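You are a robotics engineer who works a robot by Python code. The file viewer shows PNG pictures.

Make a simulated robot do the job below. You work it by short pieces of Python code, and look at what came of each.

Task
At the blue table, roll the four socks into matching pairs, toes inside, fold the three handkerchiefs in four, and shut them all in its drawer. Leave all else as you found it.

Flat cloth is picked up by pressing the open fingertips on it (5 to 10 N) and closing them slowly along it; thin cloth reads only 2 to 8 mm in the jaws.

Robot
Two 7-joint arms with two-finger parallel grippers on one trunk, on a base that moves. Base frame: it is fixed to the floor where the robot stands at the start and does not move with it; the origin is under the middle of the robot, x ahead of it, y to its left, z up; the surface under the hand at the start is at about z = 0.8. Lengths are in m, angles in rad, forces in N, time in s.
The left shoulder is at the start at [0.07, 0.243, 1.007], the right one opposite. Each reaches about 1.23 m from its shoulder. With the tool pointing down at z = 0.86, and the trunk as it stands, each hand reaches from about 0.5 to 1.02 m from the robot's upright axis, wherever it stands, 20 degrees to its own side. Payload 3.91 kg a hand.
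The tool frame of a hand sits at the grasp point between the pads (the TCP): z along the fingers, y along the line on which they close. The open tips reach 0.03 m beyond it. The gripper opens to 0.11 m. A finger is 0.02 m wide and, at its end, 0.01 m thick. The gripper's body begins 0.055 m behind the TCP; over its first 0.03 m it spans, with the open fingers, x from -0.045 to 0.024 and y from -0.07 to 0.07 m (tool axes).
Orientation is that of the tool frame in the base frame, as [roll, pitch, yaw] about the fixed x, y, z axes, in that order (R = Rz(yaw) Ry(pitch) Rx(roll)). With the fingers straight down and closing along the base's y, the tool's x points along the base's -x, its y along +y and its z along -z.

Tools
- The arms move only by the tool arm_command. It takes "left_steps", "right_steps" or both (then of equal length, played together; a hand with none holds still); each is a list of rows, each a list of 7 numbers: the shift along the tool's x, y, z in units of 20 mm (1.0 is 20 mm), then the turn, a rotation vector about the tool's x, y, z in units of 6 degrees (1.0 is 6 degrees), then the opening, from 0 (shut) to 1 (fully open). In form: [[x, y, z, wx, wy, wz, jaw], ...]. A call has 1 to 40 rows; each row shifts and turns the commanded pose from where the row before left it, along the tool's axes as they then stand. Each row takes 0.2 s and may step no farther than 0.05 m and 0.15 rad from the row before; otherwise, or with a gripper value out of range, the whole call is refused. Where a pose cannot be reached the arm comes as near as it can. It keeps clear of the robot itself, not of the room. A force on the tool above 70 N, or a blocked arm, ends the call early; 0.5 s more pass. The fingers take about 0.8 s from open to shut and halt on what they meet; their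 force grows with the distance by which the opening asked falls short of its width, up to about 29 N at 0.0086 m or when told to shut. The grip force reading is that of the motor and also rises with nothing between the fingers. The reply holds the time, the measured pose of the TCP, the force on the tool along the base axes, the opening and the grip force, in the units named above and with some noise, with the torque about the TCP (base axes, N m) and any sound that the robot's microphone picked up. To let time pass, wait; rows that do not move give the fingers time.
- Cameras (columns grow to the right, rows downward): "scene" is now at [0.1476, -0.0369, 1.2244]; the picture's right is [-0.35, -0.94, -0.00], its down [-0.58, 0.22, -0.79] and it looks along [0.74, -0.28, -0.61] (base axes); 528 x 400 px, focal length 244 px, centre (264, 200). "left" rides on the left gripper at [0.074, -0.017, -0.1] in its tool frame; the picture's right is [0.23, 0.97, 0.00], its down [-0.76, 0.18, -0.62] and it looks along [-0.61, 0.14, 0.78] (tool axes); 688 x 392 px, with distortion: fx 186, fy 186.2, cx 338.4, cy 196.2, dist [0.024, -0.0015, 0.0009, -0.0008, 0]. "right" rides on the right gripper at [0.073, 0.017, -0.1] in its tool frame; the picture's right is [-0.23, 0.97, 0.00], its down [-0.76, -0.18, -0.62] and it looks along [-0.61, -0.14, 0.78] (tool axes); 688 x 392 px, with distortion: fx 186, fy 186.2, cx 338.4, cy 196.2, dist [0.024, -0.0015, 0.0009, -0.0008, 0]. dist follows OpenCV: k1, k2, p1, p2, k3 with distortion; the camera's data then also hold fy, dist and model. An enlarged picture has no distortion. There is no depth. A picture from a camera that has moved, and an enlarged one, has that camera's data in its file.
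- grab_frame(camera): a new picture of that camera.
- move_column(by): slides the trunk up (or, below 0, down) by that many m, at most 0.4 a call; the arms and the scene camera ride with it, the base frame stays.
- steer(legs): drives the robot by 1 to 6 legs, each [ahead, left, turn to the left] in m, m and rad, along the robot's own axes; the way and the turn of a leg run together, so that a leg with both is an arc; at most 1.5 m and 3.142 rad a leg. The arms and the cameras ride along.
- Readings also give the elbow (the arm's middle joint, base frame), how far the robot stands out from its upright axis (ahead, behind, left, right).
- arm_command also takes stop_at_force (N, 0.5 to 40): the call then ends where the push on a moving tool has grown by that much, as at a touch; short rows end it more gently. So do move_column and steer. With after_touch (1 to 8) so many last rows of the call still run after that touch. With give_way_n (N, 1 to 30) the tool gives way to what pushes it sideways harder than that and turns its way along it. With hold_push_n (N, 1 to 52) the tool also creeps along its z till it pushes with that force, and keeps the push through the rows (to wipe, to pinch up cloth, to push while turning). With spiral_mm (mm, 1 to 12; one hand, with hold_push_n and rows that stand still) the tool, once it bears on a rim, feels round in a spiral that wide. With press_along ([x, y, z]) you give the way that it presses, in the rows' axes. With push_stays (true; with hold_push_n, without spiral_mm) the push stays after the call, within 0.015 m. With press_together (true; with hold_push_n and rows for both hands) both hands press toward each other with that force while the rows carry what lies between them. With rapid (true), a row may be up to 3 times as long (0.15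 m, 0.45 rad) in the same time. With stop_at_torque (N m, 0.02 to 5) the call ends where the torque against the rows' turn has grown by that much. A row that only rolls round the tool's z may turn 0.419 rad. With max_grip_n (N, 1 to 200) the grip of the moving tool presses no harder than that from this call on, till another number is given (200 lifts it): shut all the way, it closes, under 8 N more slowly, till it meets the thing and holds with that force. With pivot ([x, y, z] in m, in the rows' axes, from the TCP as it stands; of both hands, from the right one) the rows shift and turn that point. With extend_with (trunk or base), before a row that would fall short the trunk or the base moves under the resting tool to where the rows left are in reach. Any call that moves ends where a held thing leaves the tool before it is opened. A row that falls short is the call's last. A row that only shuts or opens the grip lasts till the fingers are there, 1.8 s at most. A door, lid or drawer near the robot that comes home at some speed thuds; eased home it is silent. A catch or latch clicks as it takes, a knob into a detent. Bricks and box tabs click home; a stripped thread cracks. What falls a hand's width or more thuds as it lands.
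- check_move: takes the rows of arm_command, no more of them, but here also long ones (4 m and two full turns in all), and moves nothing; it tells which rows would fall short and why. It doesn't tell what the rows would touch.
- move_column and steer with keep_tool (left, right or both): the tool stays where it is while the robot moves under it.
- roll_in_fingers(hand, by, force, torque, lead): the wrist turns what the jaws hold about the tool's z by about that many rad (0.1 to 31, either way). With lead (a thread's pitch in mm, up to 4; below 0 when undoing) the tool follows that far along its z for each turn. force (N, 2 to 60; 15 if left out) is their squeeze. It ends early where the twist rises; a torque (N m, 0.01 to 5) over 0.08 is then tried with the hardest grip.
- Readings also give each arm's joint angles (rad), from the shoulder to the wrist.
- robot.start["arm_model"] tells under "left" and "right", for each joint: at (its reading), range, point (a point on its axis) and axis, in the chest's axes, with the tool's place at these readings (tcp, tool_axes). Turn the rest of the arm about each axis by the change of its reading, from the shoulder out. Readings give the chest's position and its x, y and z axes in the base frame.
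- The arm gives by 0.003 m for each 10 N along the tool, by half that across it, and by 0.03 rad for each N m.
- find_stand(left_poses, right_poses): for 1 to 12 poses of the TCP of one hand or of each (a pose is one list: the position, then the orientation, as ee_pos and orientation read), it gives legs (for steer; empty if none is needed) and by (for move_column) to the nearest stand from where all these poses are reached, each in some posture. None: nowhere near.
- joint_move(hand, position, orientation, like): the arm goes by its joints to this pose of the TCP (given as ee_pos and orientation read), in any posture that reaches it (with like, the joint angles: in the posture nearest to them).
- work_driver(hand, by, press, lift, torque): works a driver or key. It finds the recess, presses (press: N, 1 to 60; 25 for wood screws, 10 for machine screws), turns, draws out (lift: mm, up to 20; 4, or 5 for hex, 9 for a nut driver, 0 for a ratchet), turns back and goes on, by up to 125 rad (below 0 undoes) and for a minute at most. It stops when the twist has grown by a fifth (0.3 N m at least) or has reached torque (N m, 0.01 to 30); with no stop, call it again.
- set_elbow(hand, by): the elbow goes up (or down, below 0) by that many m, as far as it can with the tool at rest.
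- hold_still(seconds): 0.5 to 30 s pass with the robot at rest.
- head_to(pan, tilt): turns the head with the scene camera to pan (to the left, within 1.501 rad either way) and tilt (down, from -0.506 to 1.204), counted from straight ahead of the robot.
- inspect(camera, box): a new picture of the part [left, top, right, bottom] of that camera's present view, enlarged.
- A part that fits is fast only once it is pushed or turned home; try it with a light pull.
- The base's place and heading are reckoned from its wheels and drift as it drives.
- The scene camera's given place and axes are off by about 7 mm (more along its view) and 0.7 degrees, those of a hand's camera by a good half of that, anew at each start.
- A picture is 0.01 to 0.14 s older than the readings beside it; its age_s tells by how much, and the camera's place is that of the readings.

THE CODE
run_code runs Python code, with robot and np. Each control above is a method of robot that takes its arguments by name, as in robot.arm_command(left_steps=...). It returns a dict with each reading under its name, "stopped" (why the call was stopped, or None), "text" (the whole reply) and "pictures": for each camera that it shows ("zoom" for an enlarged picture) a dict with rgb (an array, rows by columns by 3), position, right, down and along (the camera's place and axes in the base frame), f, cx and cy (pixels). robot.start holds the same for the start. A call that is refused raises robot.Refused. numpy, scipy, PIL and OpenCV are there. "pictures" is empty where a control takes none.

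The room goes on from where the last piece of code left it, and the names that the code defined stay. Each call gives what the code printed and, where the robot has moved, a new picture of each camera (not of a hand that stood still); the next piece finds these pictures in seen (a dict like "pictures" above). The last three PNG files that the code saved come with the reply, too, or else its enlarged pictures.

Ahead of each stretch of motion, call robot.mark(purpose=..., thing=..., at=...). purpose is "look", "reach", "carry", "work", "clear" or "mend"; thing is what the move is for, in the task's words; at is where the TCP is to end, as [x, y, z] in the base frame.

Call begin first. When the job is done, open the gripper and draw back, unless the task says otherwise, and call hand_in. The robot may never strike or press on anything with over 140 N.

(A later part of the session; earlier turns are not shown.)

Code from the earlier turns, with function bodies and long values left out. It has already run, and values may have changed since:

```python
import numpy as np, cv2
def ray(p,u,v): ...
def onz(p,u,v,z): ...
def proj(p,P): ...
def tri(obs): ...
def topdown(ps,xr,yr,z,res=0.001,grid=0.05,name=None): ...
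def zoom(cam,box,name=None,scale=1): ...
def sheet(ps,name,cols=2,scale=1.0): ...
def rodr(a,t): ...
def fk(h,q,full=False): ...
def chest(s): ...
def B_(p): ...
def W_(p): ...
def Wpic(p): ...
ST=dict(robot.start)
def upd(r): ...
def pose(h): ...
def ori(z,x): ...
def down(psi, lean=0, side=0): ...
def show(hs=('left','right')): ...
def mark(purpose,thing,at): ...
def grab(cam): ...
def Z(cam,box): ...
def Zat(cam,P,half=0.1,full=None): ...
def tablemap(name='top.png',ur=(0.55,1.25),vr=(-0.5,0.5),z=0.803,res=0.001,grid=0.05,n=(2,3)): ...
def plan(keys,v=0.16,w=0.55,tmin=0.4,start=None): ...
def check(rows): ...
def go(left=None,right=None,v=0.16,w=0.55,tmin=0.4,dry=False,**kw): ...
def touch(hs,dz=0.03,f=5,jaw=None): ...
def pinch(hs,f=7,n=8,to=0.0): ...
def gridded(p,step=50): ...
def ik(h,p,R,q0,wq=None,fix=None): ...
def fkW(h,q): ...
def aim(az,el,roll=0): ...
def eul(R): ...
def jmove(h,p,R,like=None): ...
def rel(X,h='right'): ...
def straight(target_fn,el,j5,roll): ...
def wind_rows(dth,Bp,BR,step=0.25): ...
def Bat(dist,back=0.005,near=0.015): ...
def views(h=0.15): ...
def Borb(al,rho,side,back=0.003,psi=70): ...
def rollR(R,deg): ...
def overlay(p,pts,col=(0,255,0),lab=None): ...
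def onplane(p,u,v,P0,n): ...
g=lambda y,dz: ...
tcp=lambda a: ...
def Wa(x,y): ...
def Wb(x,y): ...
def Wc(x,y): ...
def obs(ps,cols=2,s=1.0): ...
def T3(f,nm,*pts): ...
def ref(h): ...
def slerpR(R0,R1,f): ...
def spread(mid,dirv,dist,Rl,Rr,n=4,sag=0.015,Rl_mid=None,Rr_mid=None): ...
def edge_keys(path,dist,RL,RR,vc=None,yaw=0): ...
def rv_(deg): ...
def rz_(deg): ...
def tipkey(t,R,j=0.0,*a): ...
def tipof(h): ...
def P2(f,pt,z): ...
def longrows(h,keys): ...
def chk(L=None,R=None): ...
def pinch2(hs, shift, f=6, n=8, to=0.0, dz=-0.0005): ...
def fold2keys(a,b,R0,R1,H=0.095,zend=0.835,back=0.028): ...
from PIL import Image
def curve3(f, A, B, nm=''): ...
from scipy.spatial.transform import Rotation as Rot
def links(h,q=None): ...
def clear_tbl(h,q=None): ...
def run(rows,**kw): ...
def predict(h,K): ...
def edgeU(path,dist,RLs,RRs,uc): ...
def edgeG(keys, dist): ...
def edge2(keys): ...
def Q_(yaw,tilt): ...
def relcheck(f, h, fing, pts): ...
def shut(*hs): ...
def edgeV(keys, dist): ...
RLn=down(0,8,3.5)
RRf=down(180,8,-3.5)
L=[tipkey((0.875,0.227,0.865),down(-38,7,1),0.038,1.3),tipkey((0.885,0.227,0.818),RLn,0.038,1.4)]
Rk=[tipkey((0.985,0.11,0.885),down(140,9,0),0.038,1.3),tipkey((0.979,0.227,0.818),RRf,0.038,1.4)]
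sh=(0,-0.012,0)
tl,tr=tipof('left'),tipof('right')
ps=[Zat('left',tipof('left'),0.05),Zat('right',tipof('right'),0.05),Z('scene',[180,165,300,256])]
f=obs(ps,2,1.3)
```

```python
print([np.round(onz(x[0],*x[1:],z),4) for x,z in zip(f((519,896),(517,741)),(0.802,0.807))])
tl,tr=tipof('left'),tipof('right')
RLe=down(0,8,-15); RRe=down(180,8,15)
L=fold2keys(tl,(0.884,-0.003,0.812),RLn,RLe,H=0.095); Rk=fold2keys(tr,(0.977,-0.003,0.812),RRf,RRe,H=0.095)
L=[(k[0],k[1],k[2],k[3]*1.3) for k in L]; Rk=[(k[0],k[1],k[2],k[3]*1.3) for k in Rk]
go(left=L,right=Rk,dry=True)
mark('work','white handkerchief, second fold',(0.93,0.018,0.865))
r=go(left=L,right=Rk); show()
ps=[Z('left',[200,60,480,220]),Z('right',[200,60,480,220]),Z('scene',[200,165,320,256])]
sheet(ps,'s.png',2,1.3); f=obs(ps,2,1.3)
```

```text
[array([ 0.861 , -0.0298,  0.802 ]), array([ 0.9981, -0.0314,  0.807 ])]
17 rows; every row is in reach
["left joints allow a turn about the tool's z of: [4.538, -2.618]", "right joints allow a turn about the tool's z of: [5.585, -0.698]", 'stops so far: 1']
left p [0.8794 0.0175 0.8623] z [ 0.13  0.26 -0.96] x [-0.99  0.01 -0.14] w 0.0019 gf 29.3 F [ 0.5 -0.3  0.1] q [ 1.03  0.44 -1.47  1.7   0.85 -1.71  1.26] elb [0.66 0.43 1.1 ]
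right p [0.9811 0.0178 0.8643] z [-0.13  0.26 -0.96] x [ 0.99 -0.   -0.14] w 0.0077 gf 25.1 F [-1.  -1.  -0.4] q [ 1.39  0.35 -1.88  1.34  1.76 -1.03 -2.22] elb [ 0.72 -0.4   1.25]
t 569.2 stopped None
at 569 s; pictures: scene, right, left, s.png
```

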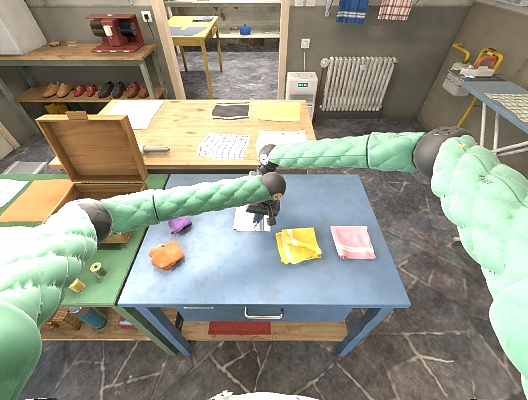

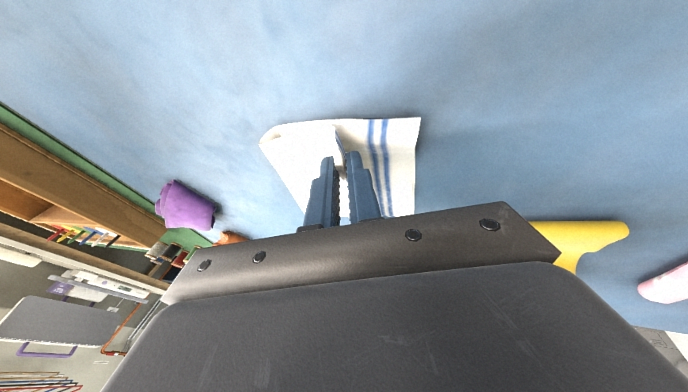

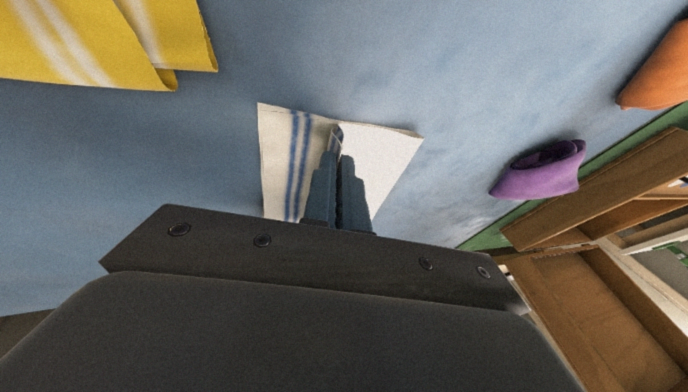

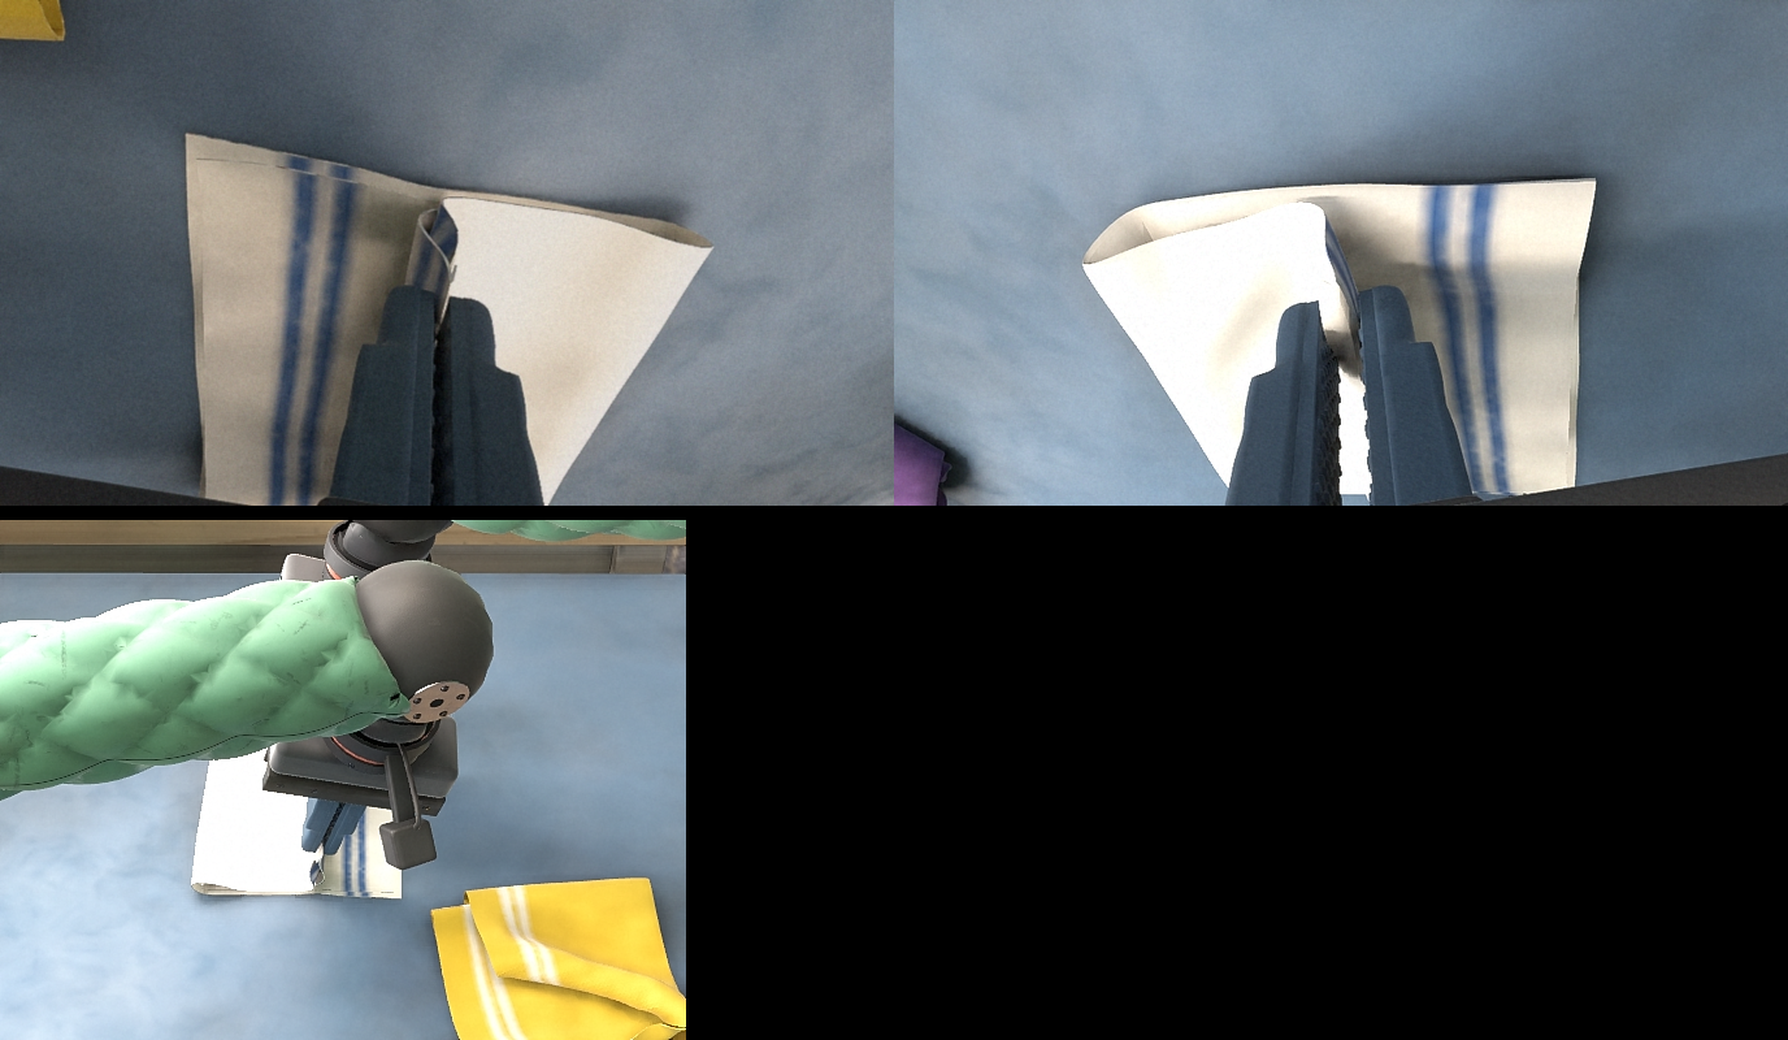

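```python
RLe2=down(0,8,-26); RRe2=down(180,8,26)
L=[tipkey((0.883,-0.004,0.813),RLe2,0,1.0),tipkey((0.883,-0.008,0.815),RLe2,0.024,0.6),tipkey((0.878,-0.03,0.85),RLe2,0.03,0.6),tipkey((0.865,-0.01,0.90),down(-8,8,-10),0.034,0.7)]
Rk=[tipkey((0.976,-0.004,0.813),RRe2,0,1.0),tipkey((0.976,-0.008,0.815),RRe2,0.026,0.6),tipkey((0.984,-0.03,0.85),RRe2,0.03,0.6),tipkey((0.995,-0.06,0.90),down(168,8,10),0.034,0.7)]
r=go(left=L[:1],right=Rk[:1])
mark('clear','white handkerchief',(0.93,-0.035,0.93))
r=go(left=L[1:],right=Rk[1:]); show()
ps=[Zat('left',[0.93,0.03,0.803],0.12),Zat('right',[0.93,0.03,0.803],0.12),Z('scene',[200,165,320,256])]
sheet(ps,'s.png',2,1.3); f=obs(ps,2,1.3)
```

```text
["left joints allow a turn about the tool's z of: [4.538, -1.92]", "right joints allow a turn about the tool's z of: [5.934, -0.524]", 'stops so far: 1']
["left joints allow a turn about the tool's z of: [4.363, -2.094]", "right joints allow a turn about the tool's z of: [5.236, -0.873]", 'stops so far: 1']
left p [ 0.8593 -0.0141  0.9297] z [ 0.17  0.15 -0.97] x [-0.98  0.14 -0.15] w 0.035 gf 0.1 F [-0.  -0.2  0. ] q [ 1.17  0.45 -1.54  1.82  0.98 -1.64  1.24] elb [0.68 0.44 1.16]
right p [ 0.9982 -0.066   0.9291] z [-0.1   0.2  -0.97] x [ 0.97 -0.21 -0.14] w 0.0336 gf 0.1 F [-0.8 -0.6 -0.8] q [ 1.5   0.48 -1.9   1.44  1.77 -1.09 -2.04] elb [ 0.71 -0.47  1.31]
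t 573.6 stopped None
at 574 s; pictures: scene, right, left, s.png
```

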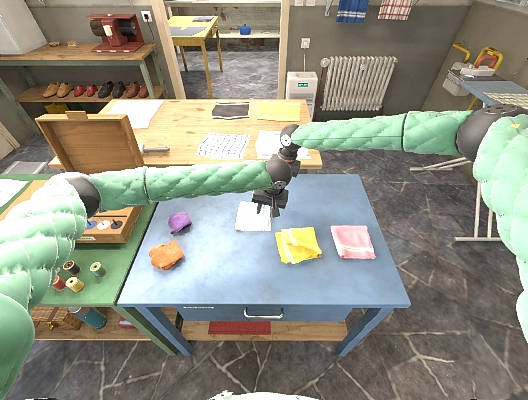

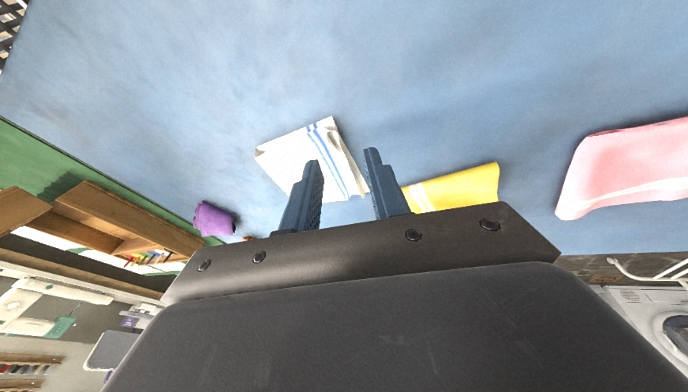

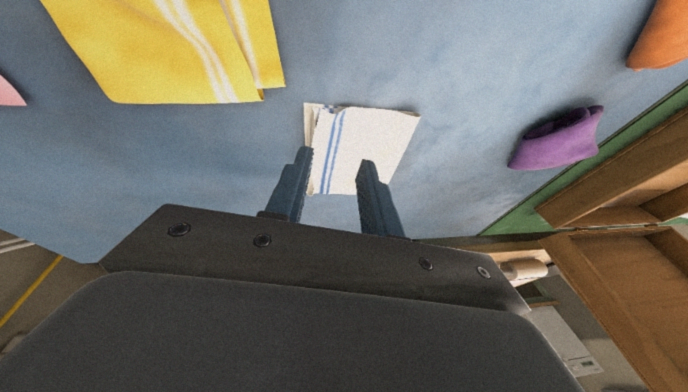

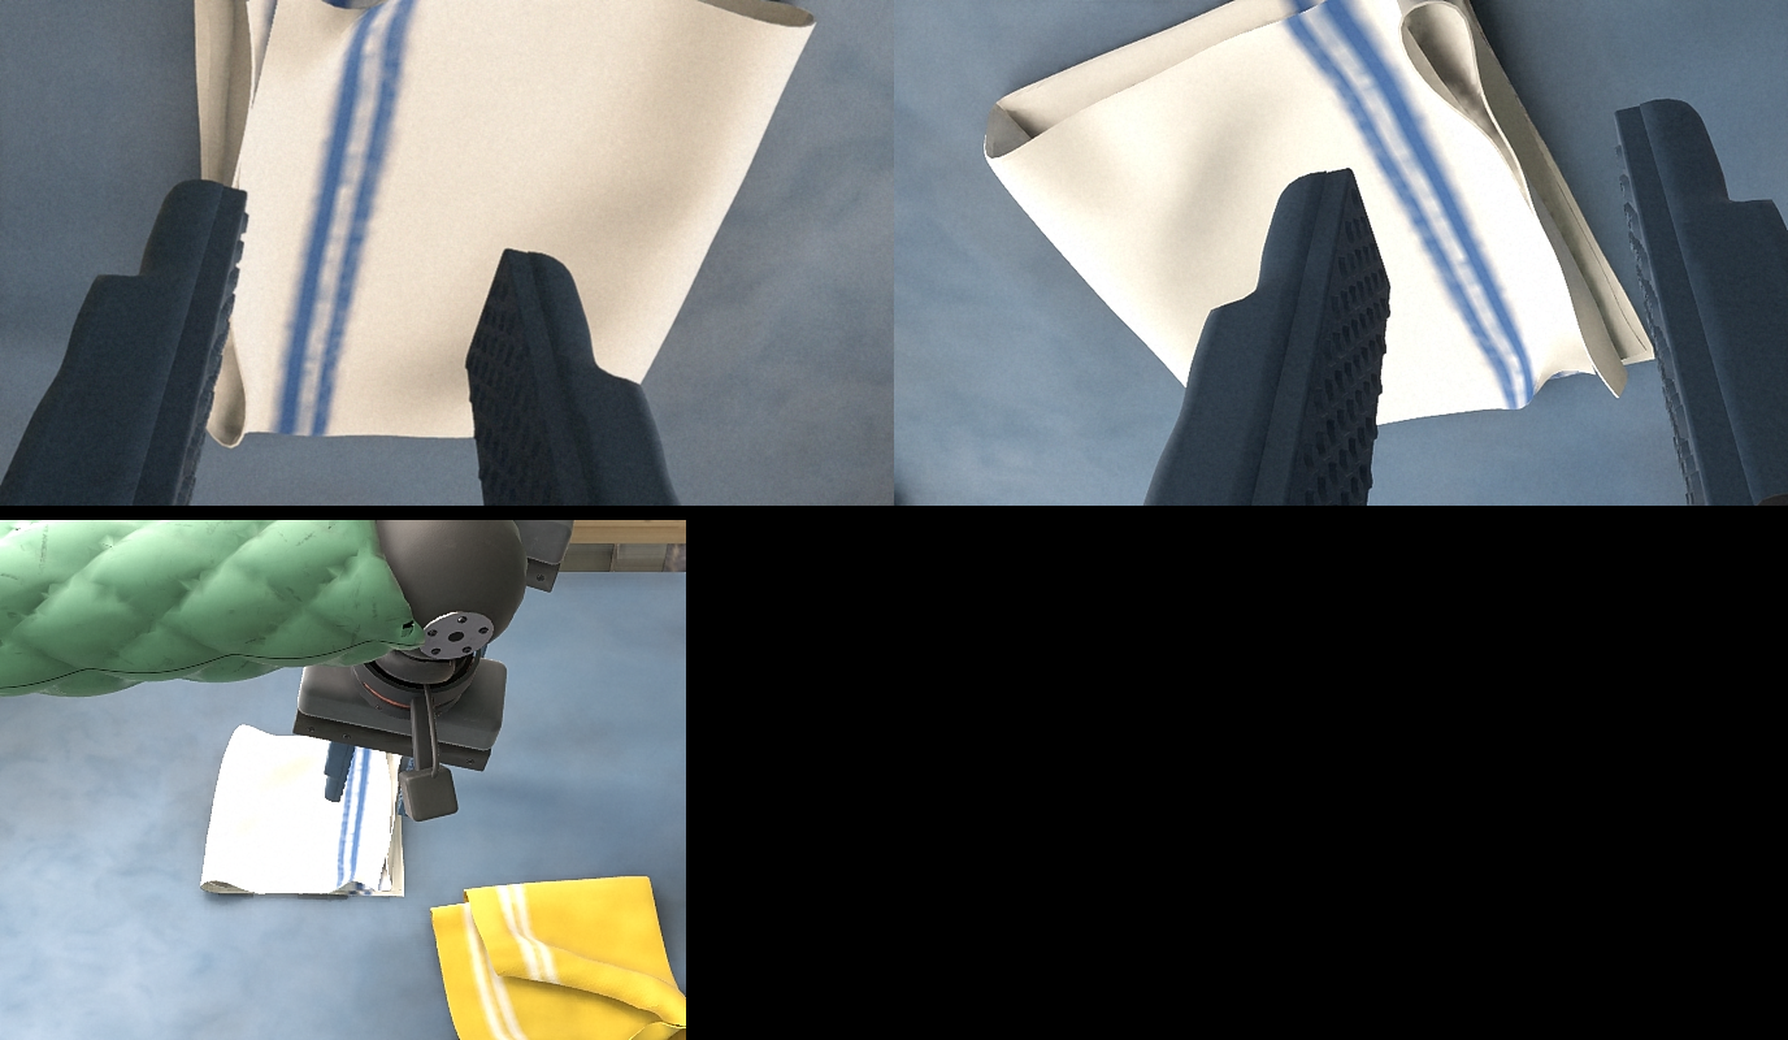

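```python
ps=[Z('scene',[220,280,308,347]),Z('scene',[160,280,248,347]),Z('scene',[290,280,378,347]),Z('scene',[100,250,430,400])]
sheet(ps,'s.png',2,1.5); f=obs(ps,2,1.5)
s0=robot.start['pictures']['scene']; Image.fromarray(s0['rgb']).resize((1056,800)).save('s1.png'); print(W_(np.array(s0['position'])))
print(W_(np.array(ps[0]['position'])) if 'position' in ps[0] else ps[0].keys())
```

```text
[0.15165574 0.01216166 1.2244    ]
[0.28815109 0.09155458 1.5595    ]
at 574 s; pictures: s.png, s1.png
```

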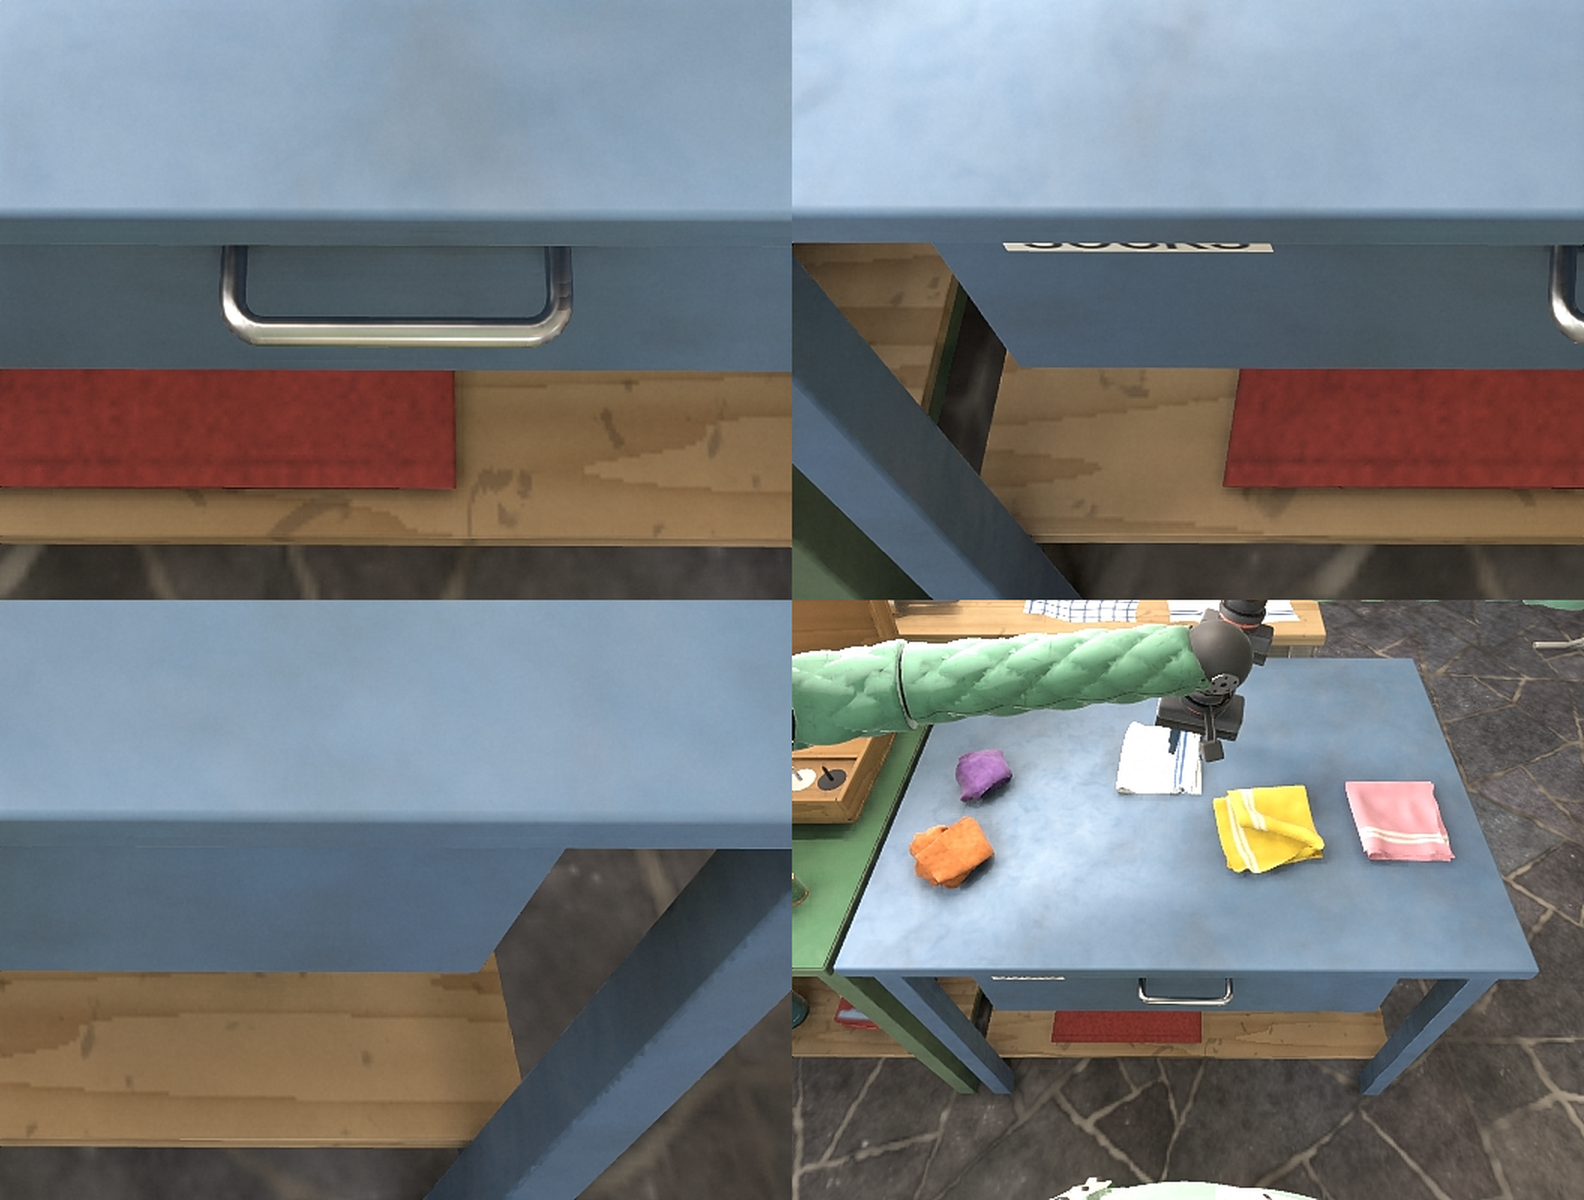

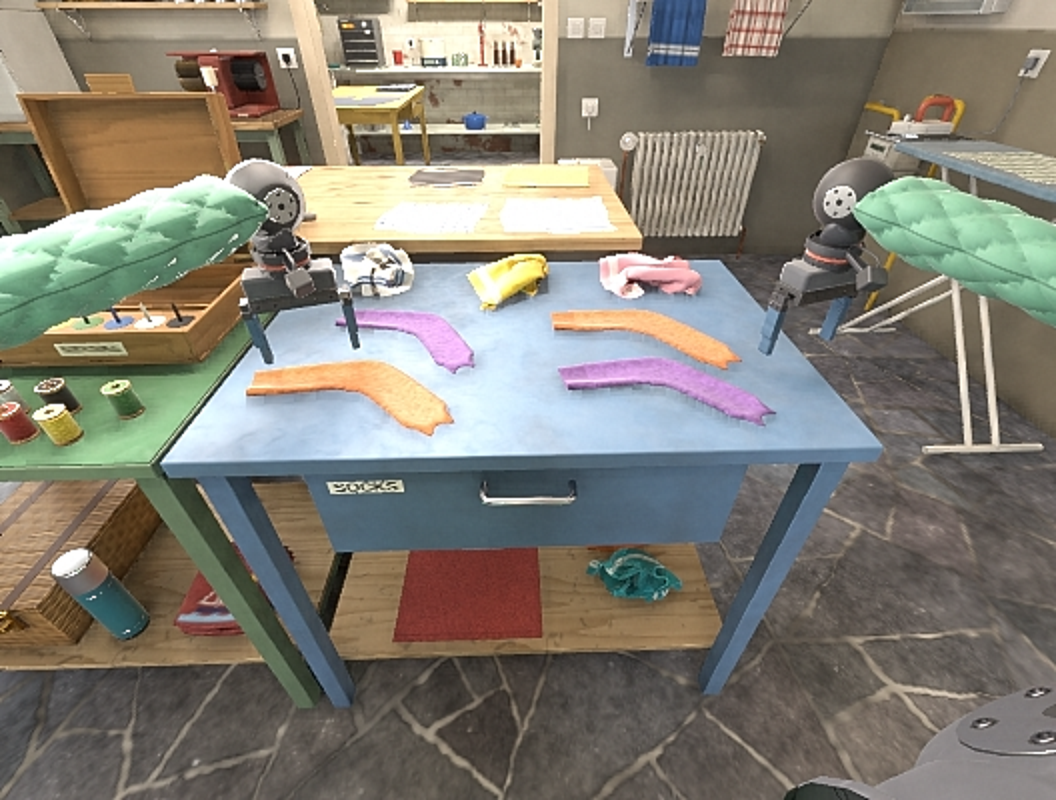

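```python
print(ps[0].keys(), s0.keys())
p0=dict(s0)
for k in ('position','right','down','along'): p0[k]=W_(np.array(s0[k],float))
for k in ps[0]:
    if k not in p0: print('missing',k,ps[0][k] if k!='rgb' else '')
def T0(nm,a,b):
    P,res=tri([(p0,a[0]/2-0.25,a[1]/2-0.25),f(b)[0]]); print(nm,np.round(P,4),np.round(np.array(res)*1000,1)); return P
T0('bar L',(487,501),(243,327)); T0('bar R',(571,499),(551,327)); T0('bar mid',(529,501),(397,332))
T0('front BL',(336,551),(1021,366)); T0('front BR',(720,541),(481,971))
T0('label BL',(330,495),(1010,251)); T0('label BR',(405,493),(1273,251))
Image.fromarray(s0['rgb'][215:285,220:310]).resize((1080,840),Image.LANCZOS).save('s1.png')
for z in (0.80,): print('table edge top',np.round(onz(*f((397,212))[0],z),4))
```

```text
dict_keys(['position', 'right', 'down', 'along', 'f', 'cx', 'cy', 'age_s', 'rgb']) dict_keys(['position', 'right', 'down', 'along', 'f', 'cx', 'cy', 'age_s', 'rgb'])
bar L [0.5719 0.0507 0.7327] [1.6 1.6]
bar R [ 0.5719 -0.0593  0.732 ] [2.4 2.4]
bar mid [ 0.5701 -0.0042  0.7325] [2.1 2.1]
front BL [0.6036 0.2881 0.5905] [1. 1.]
front BR [ 0.5992 -0.2988  0.5934] [2.2 2.2]
label BL [0.605 0.265 0.715] [2.5 2.5]
label BR [0.6052 0.1651 0.7147] [1.2 1.2]
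table edge top [ 0.587  -0.0064  0.8   ]
at 574 s; pictures: s1.png
```

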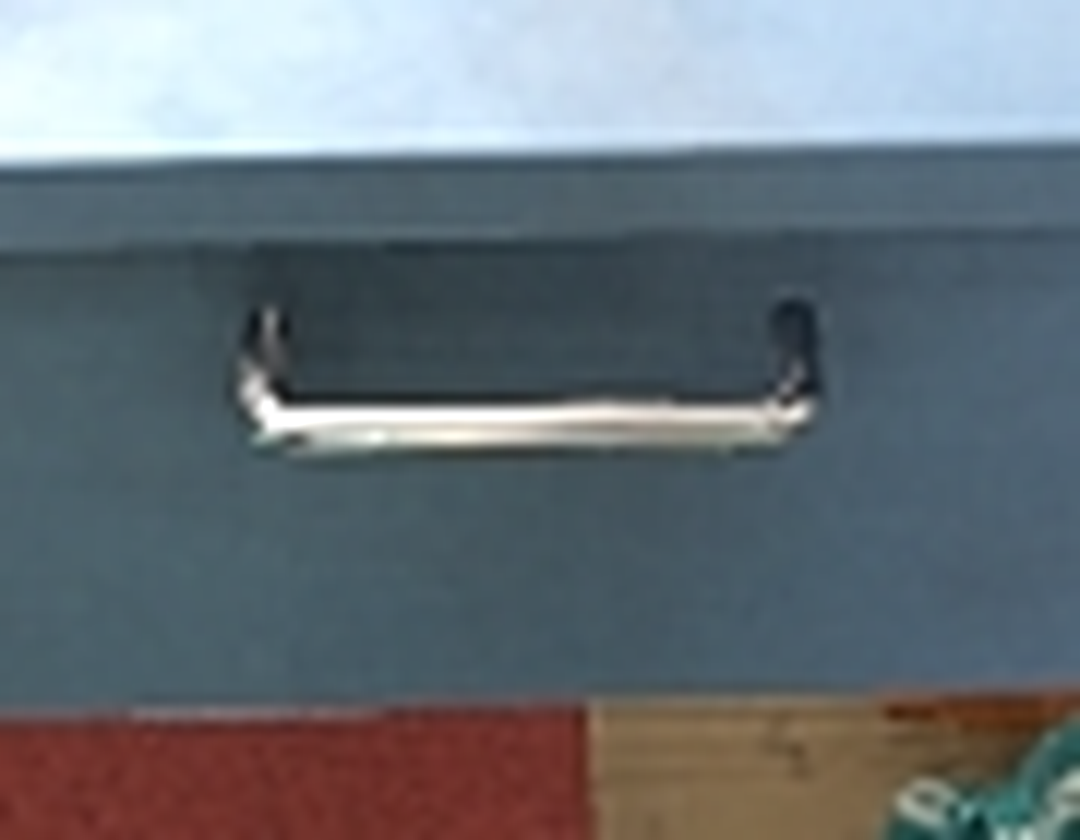

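```python
def P6(tip,R):
    k=tipkey(tip,R,0); RB=np.array([B_(R[:,i]) for i in range(3)]).T
    return [*map(float,B_(k[0])),*map(float,Rot.from_matrix(RB).as_euler('xyz'))]
RH=down(90,0,38); print(np.round(RH,2))
rp=[P6((0.58,-0.004,0.72),RH),P6((0.29,-0.004,0.72),RH),P6((0.86,-0.13,0.80),down(90)),P6((0.81,-0.28,0.80),down(0)),P6((0.47,-0.12,0.61),down(0)),P6((0.47,0.03,0.61),down(0))]
lp=[P6((0.93,0.09,0.80),down(0)),P6((0.90,0.325,0.80),down(-50)),P6((0.47,0.18,0.61),down(0)),P6((0.42,0.21,0.62),down(-90))]
r=robot.find_stand(left_poses=lp,right_poses=rp); print(r['text'][:600])
```

```text
[[-0.   -0.79  0.62]
 [-1.    0.   -0.  ]
 [ 0.   -0.62 -0.79]]
legs: []
by: -0.1
at 574 s; pictures: scene
```

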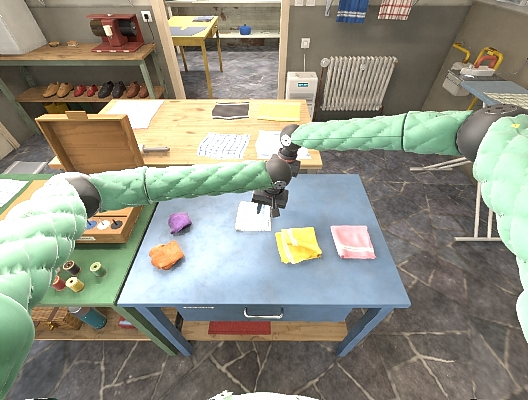

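```python
mark('reach','drawer: step back to make room for it',(0.83,-0.066,0.93))
r=robot.steer(legs=[[-0.17,0,0]]); upd(r); print(r['stopped'],ST['robot x, y, heading']); show()
r=robot.move_column(by=-0.10,keep_tool='both'); upd(r); print(r['stopped'],ST['chest position']); show()
ps=[Z('scene',[220,230,308,297]),grab('scene')]
sheet(ps,'s.png',2,1.5); f=obs(ps,2,1.5)
```

```text
None [-0.019, 0.0046, -0.33]
left p [ 0.6963 -0.0135  0.9257] z [ 0.16  0.15 -0.98] x [-0.98  0.14 -0.14] w 0.035 gf 0.2 F [-0.3 -0.   0.2] q [ 1.17  0.45 -1.54  1.81  0.98 -1.63  1.24] elb [0.52 0.44 1.16]
right p [ 0.8354 -0.0656  0.9242] z [-0.1   0.2  -0.97] x [ 0.97 -0.21 -0.15] w 0.0336 gf 0.1 F [-0.6 -1.1 -0.4] q [ 1.49  0.47 -1.9   1.42  1.77 -1.09 -2.05] elb [ 0.54 -0.46  1.3 ]
t 575.1 stopped None
None [-0.0055, -0.0009, 1.2557]
left p [ 0.6924 -0.013   0.9293] z [ 0.17  0.15 -0.97] x [-0.98  0.14 -0.15] w 0.035 gf 0.1 F [-0.2 -0.1  0.3] q [ 1.26  0.46 -1.47  1.88  1.09 -1.74  1.26] elb [0.53 0.45 1.11]
right p [ 0.8309 -0.0662  0.9286] z [-0.1   0.2  -0.97] x [ 0.97 -0.21 -0.14] w 0.0336 gf 0.0 F [-0.6 -0.8 -0.5] q [ 1.6   0.51 -1.87  1.5   1.82 -1.18 -2.01] elb [ 0.54 -0.48  1.26]
t 577.4 stopped None
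at 577 s; pictures: scene, right, left, s.png
```

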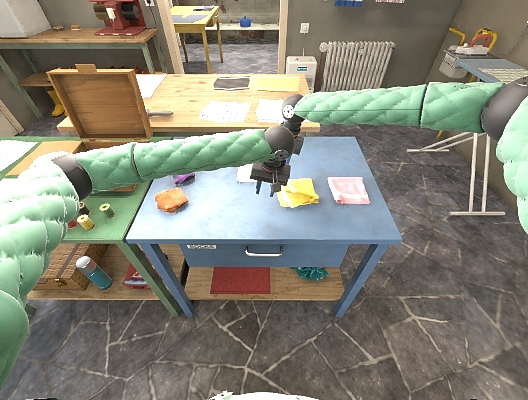

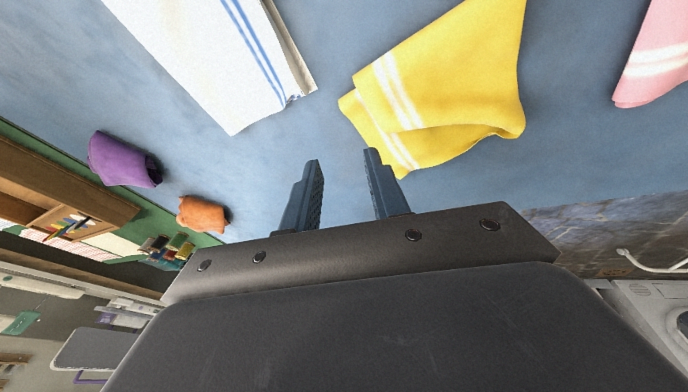

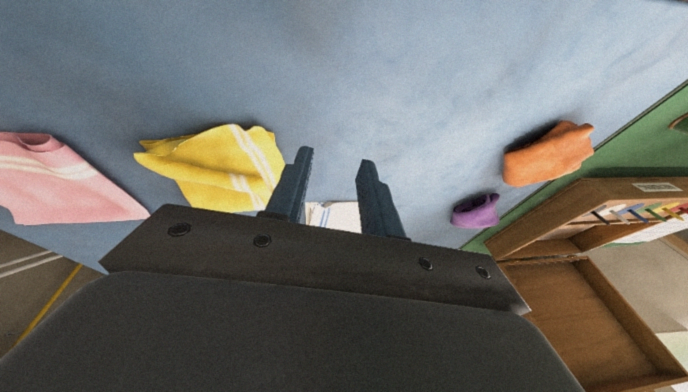

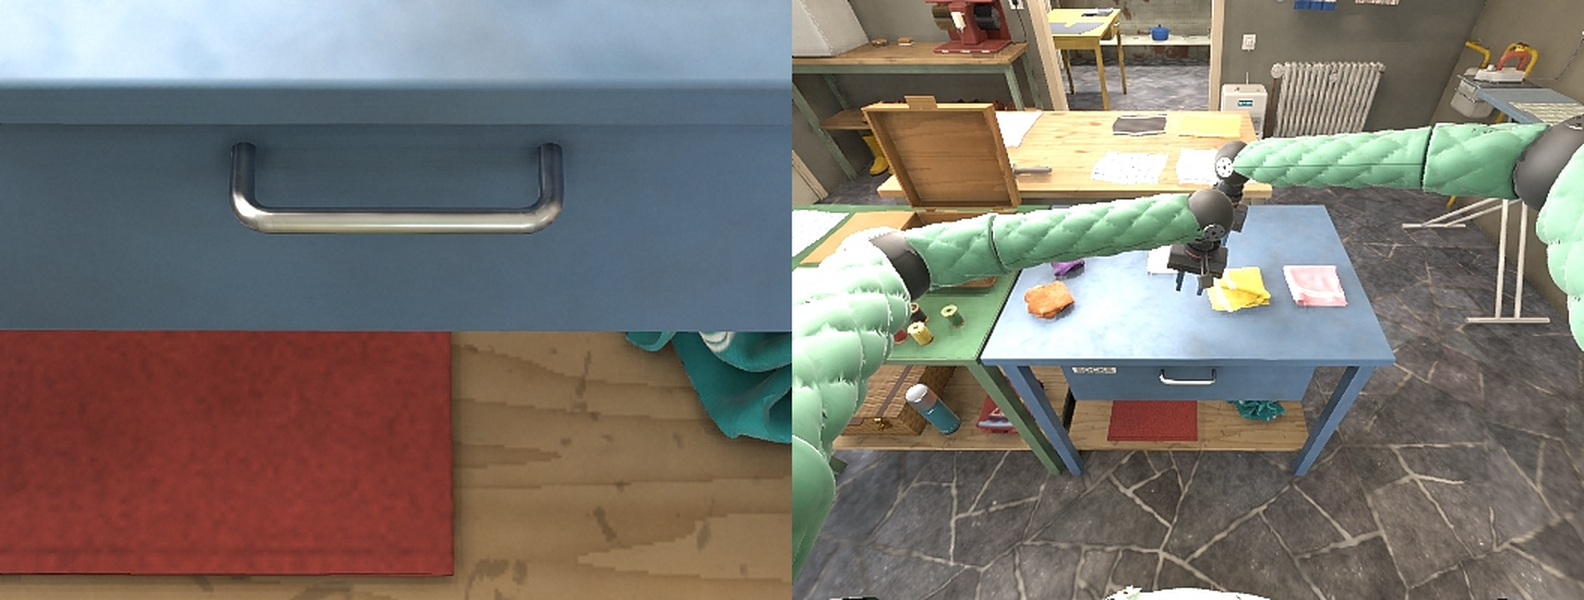

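```python
RH=down(90,0,46); d=RH[:,2]; bar=np.array([0.571,-0.004,0.732])
L=[tipkey((0.74,0.13,0.905),down(-5,6,-4),0.036,1.1),tipkey((0.86,0.125,0.89),down(0,3,0),0.038,1.3),tipkey((0.925,0.095,0.865),down(0,0,2),0.04,1.1)]
Rk=[tipkey((0.74,-0.12,0.905),down(140,6,18),0.03,1.1),tipkey((0.56,-0.05,0.865),down(105,2,38),0.028,1.3),tipkey(bar-0.05*d,RH,0.028,1.1)]
go(left=L,right=Rk,dry=True,v=0.2); predict('left',L); predict('right',Rk+[tipkey(bar+0.015*d,RH,0.0),tipkey(bar+0.015*d-[0.3,0,0],RH,0.0)])
mark('reach','drawer handle',tuple(bar-0.08*d))
r=go(left=L,right=Rk,v=0.2); show()
ps=[Zat('right',bar,0.06),Z('scene',[220,220,308,287]),grab('right')]
sheet(ps,'s.png',2,1.3); f=obs(ps,2,1.3)
```

```text
18 rows; every row is in reach
left [ 1.24  0.71 -1.39  1.88  1.18 -1.62  1.07] [0.47 0.56 1.12] (0.316, 0.324)
left [ 1.25  0.58 -1.35  1.53  1.25 -1.56  0.92] [0.51 0.5  1.11] (0.306, 0.315)
left [ 1.26  0.44 -1.35  1.26  1.29 -1.53  0.79] [0.54 0.44 1.11] (0.293, 0.293)
right [ 1.6   0.78 -1.87  1.9   1.51 -0.96 -1.32] [ 0.46 -0.6   1.26] (0.319, 0.319)
right [ 1.15  0.75 -1.68  2.39  0.4  -1.4  -0.09] [ 0.44 -0.59  1.08] (0.289, 0.291)
right [ 0.96  0.54 -1.77  2.24  0.04 -1.68  0.17] [ 0.44 -0.49  0.97] (0.188, 0.225)
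right [ 0.95  0.54 -1.77  2.11  0.03 -1.55  0.17] [ 0.44 -0.49  0.97] (0.18, 0.184)
right [ 0.63  0.45 -2.01  2.38 -0.4  -2.01  0.24] [ 0.34 -0.45  0.84] (0.239, 0.253)
["left joints allow a turn about the tool's z of: [3.665, -2.269]", "right joints allow a turn about the tool's z of: [4.189, -4.014]", 'stops so far: 1']
left p [0.9249 0.0959 0.894 ] z [ 0.   -0.03 -1.  ] x [-1. -0.  0.] w 0.041 gf 0.0 F [ 0.3 -0.2  0.4] q [ 1.26  0.44 -1.34  1.25  1.29 -1.53  0.79] elb [0.54 0.43 1.11]
right p [ 0.5127 -0.0028  0.7882] z [ 0.72  0.   -0.69] x [ 0. -1.  0.] w 0.0275 gf 0.1 F [-0.7 -0.9  0.1] q [ 1.15  0.49 -1.96  2.25  0.13 -1.66  0.35] elb [ 0.49 -0.47  1.04]
t 581.6 stopped None
at 582 s; pictures: scene, right, left, s.png
```

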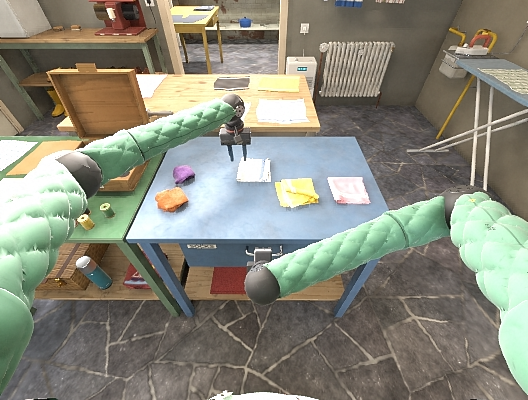

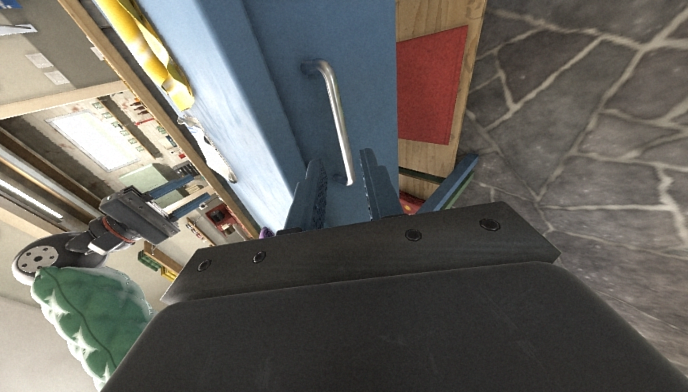

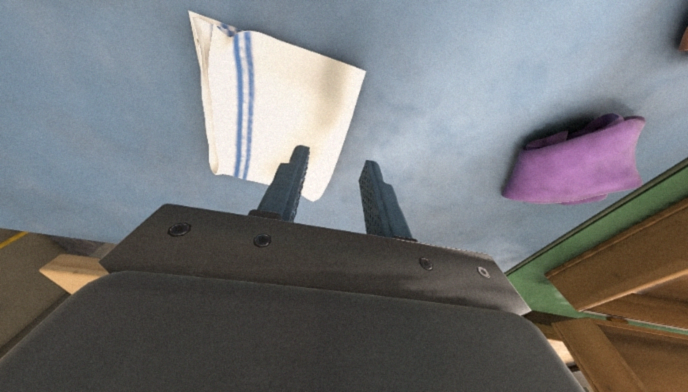

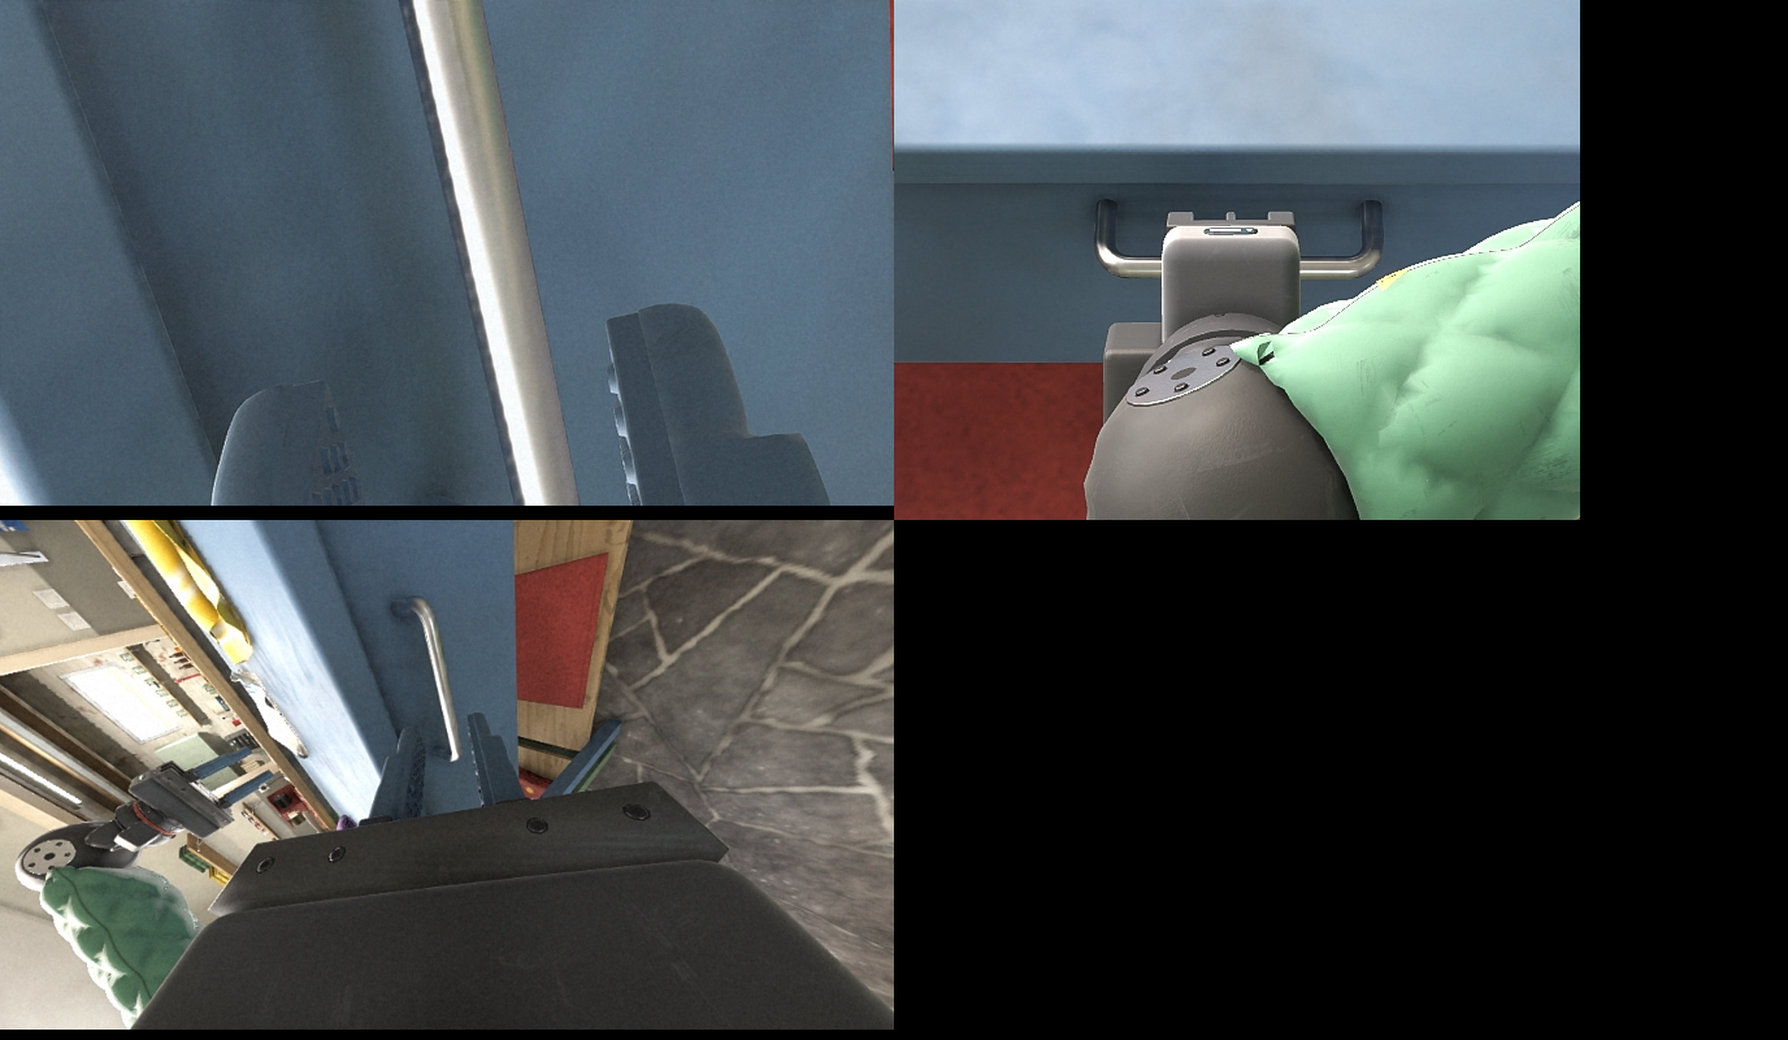

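```python
H=curve3(f,[(445,10),(480,190),(520,380),(543,490)],[(1110,268),(1360,268)],'bar')
T3(f,'base R',(402,607),(1372,206))
p,R=pose('right'); t=tipof('right')
c=t+0.01*R[:,0]; F=[onplane(x[0],x[1],x[2],c,R[:,2]) for x in f((608,319),(326,381))]; off=(F[0]+F[1])/2-c; print('cam off (tool)',np.round(R.T@off,4))
for P in H: print(np.round(R.T@(P-t),4))
```

```text
bar (445, 10) [ 0.5814 -0.0283  0.714 ] 0.0013 [1287.  268.]
bar (480, 190) [ 0.5799 -0.0046  0.7163] 0.0006 [1235.  268.]
bar (520, 380) [0.5775 0.0236 0.7194] 0.0008 [1172.  268.]
bar (543, 490) [0.58   0.0466 0.7168] 0.0008 [1120.  268.]
base R [ 0.6151 -0.0671  0.7103] [1. 1.]
cam off (tool) [ 0.0006  0.0042 -0.    ]
[0.0256 0.0059 0.0709]
[0.0019 0.0053 0.0683]
[-0.0264  0.0046  0.0644]
[-0.0493  0.0047  0.0681]
at 582 s; pictures: none, as the robot has not moved
```

```python
pz=[Z('right',[290,150,405,215]),Z('right',[270,45,385,110])]
sheet(pz,'s.png',2,1.3); g=obs(pz,2,1.3)
for x in f((1106,245),(1372,245)): print(np.round(onz(x[0],x[1],x[2],0.732),4))
x=f((1235,268))[0]; print(np.round(onz(*x,0.732),4)); x=f((1235,148))[0]; print('edge',np.round(onz(*x,0.80),4))
```

```text
[0.5821 0.0526 0.732 ]
[ 0.5814 -0.065   0.732 ]
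[ 0.5702 -0.0044  0.732 ]
edge [ 0.5863 -0.0045  0.8   ]
at 582 s; pictures: s.png
```

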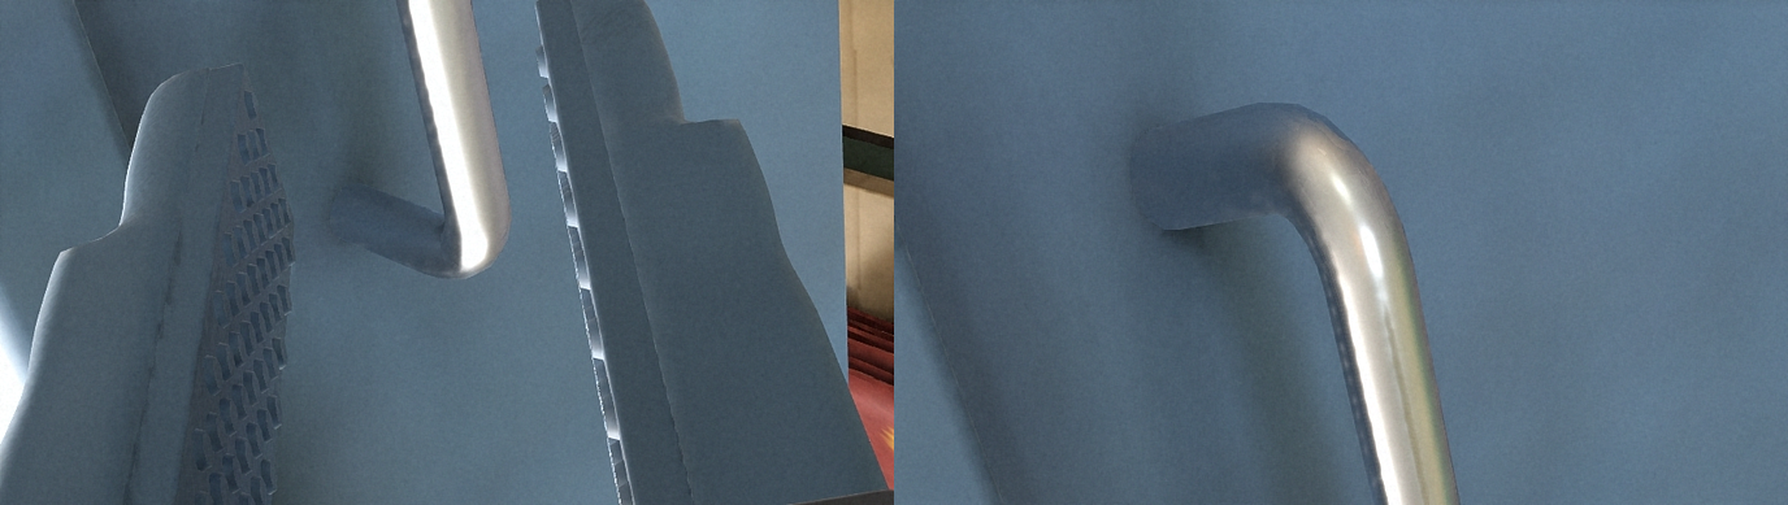

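```python
a,b=g((482,262),(1343,143))
for dep in (0.045,0.05,0.055,0.06,0.065,0.07):
    c=t+dep*R[:,2]; A=onplane(*a,c,R[:,2]); Bq=onplane(*b,c,R[:,2]); print(dep,np.round(A-off,4),np.round(Bq-off,4),round(np.linalg.norm(A-Bq),4))
```

```text
0.045 [0.5662 0.0473 0.7356] [ 0.5648 -0.0665  0.734 ] 0.1139
0.05 [0.57   0.0508 0.7324] [ 0.5686 -0.0663  0.7307] 0.1171
0.055 [0.5738 0.0543 0.7292] [ 0.5724 -0.0661  0.7275] 0.1204
0.06 [0.5777 0.0578 0.726 ] [ 0.5762 -0.0658  0.7242] 0.1236
0.065 [0.5815 0.0612 0.7228] [ 0.58   -0.0656  0.721 ] 0.1269
0.07 [0.5854 0.0647 0.7196] [ 0.5838 -0.0654  0.7177] 0.1301
at 582 s; pictures: none, as the robot has not moved
```

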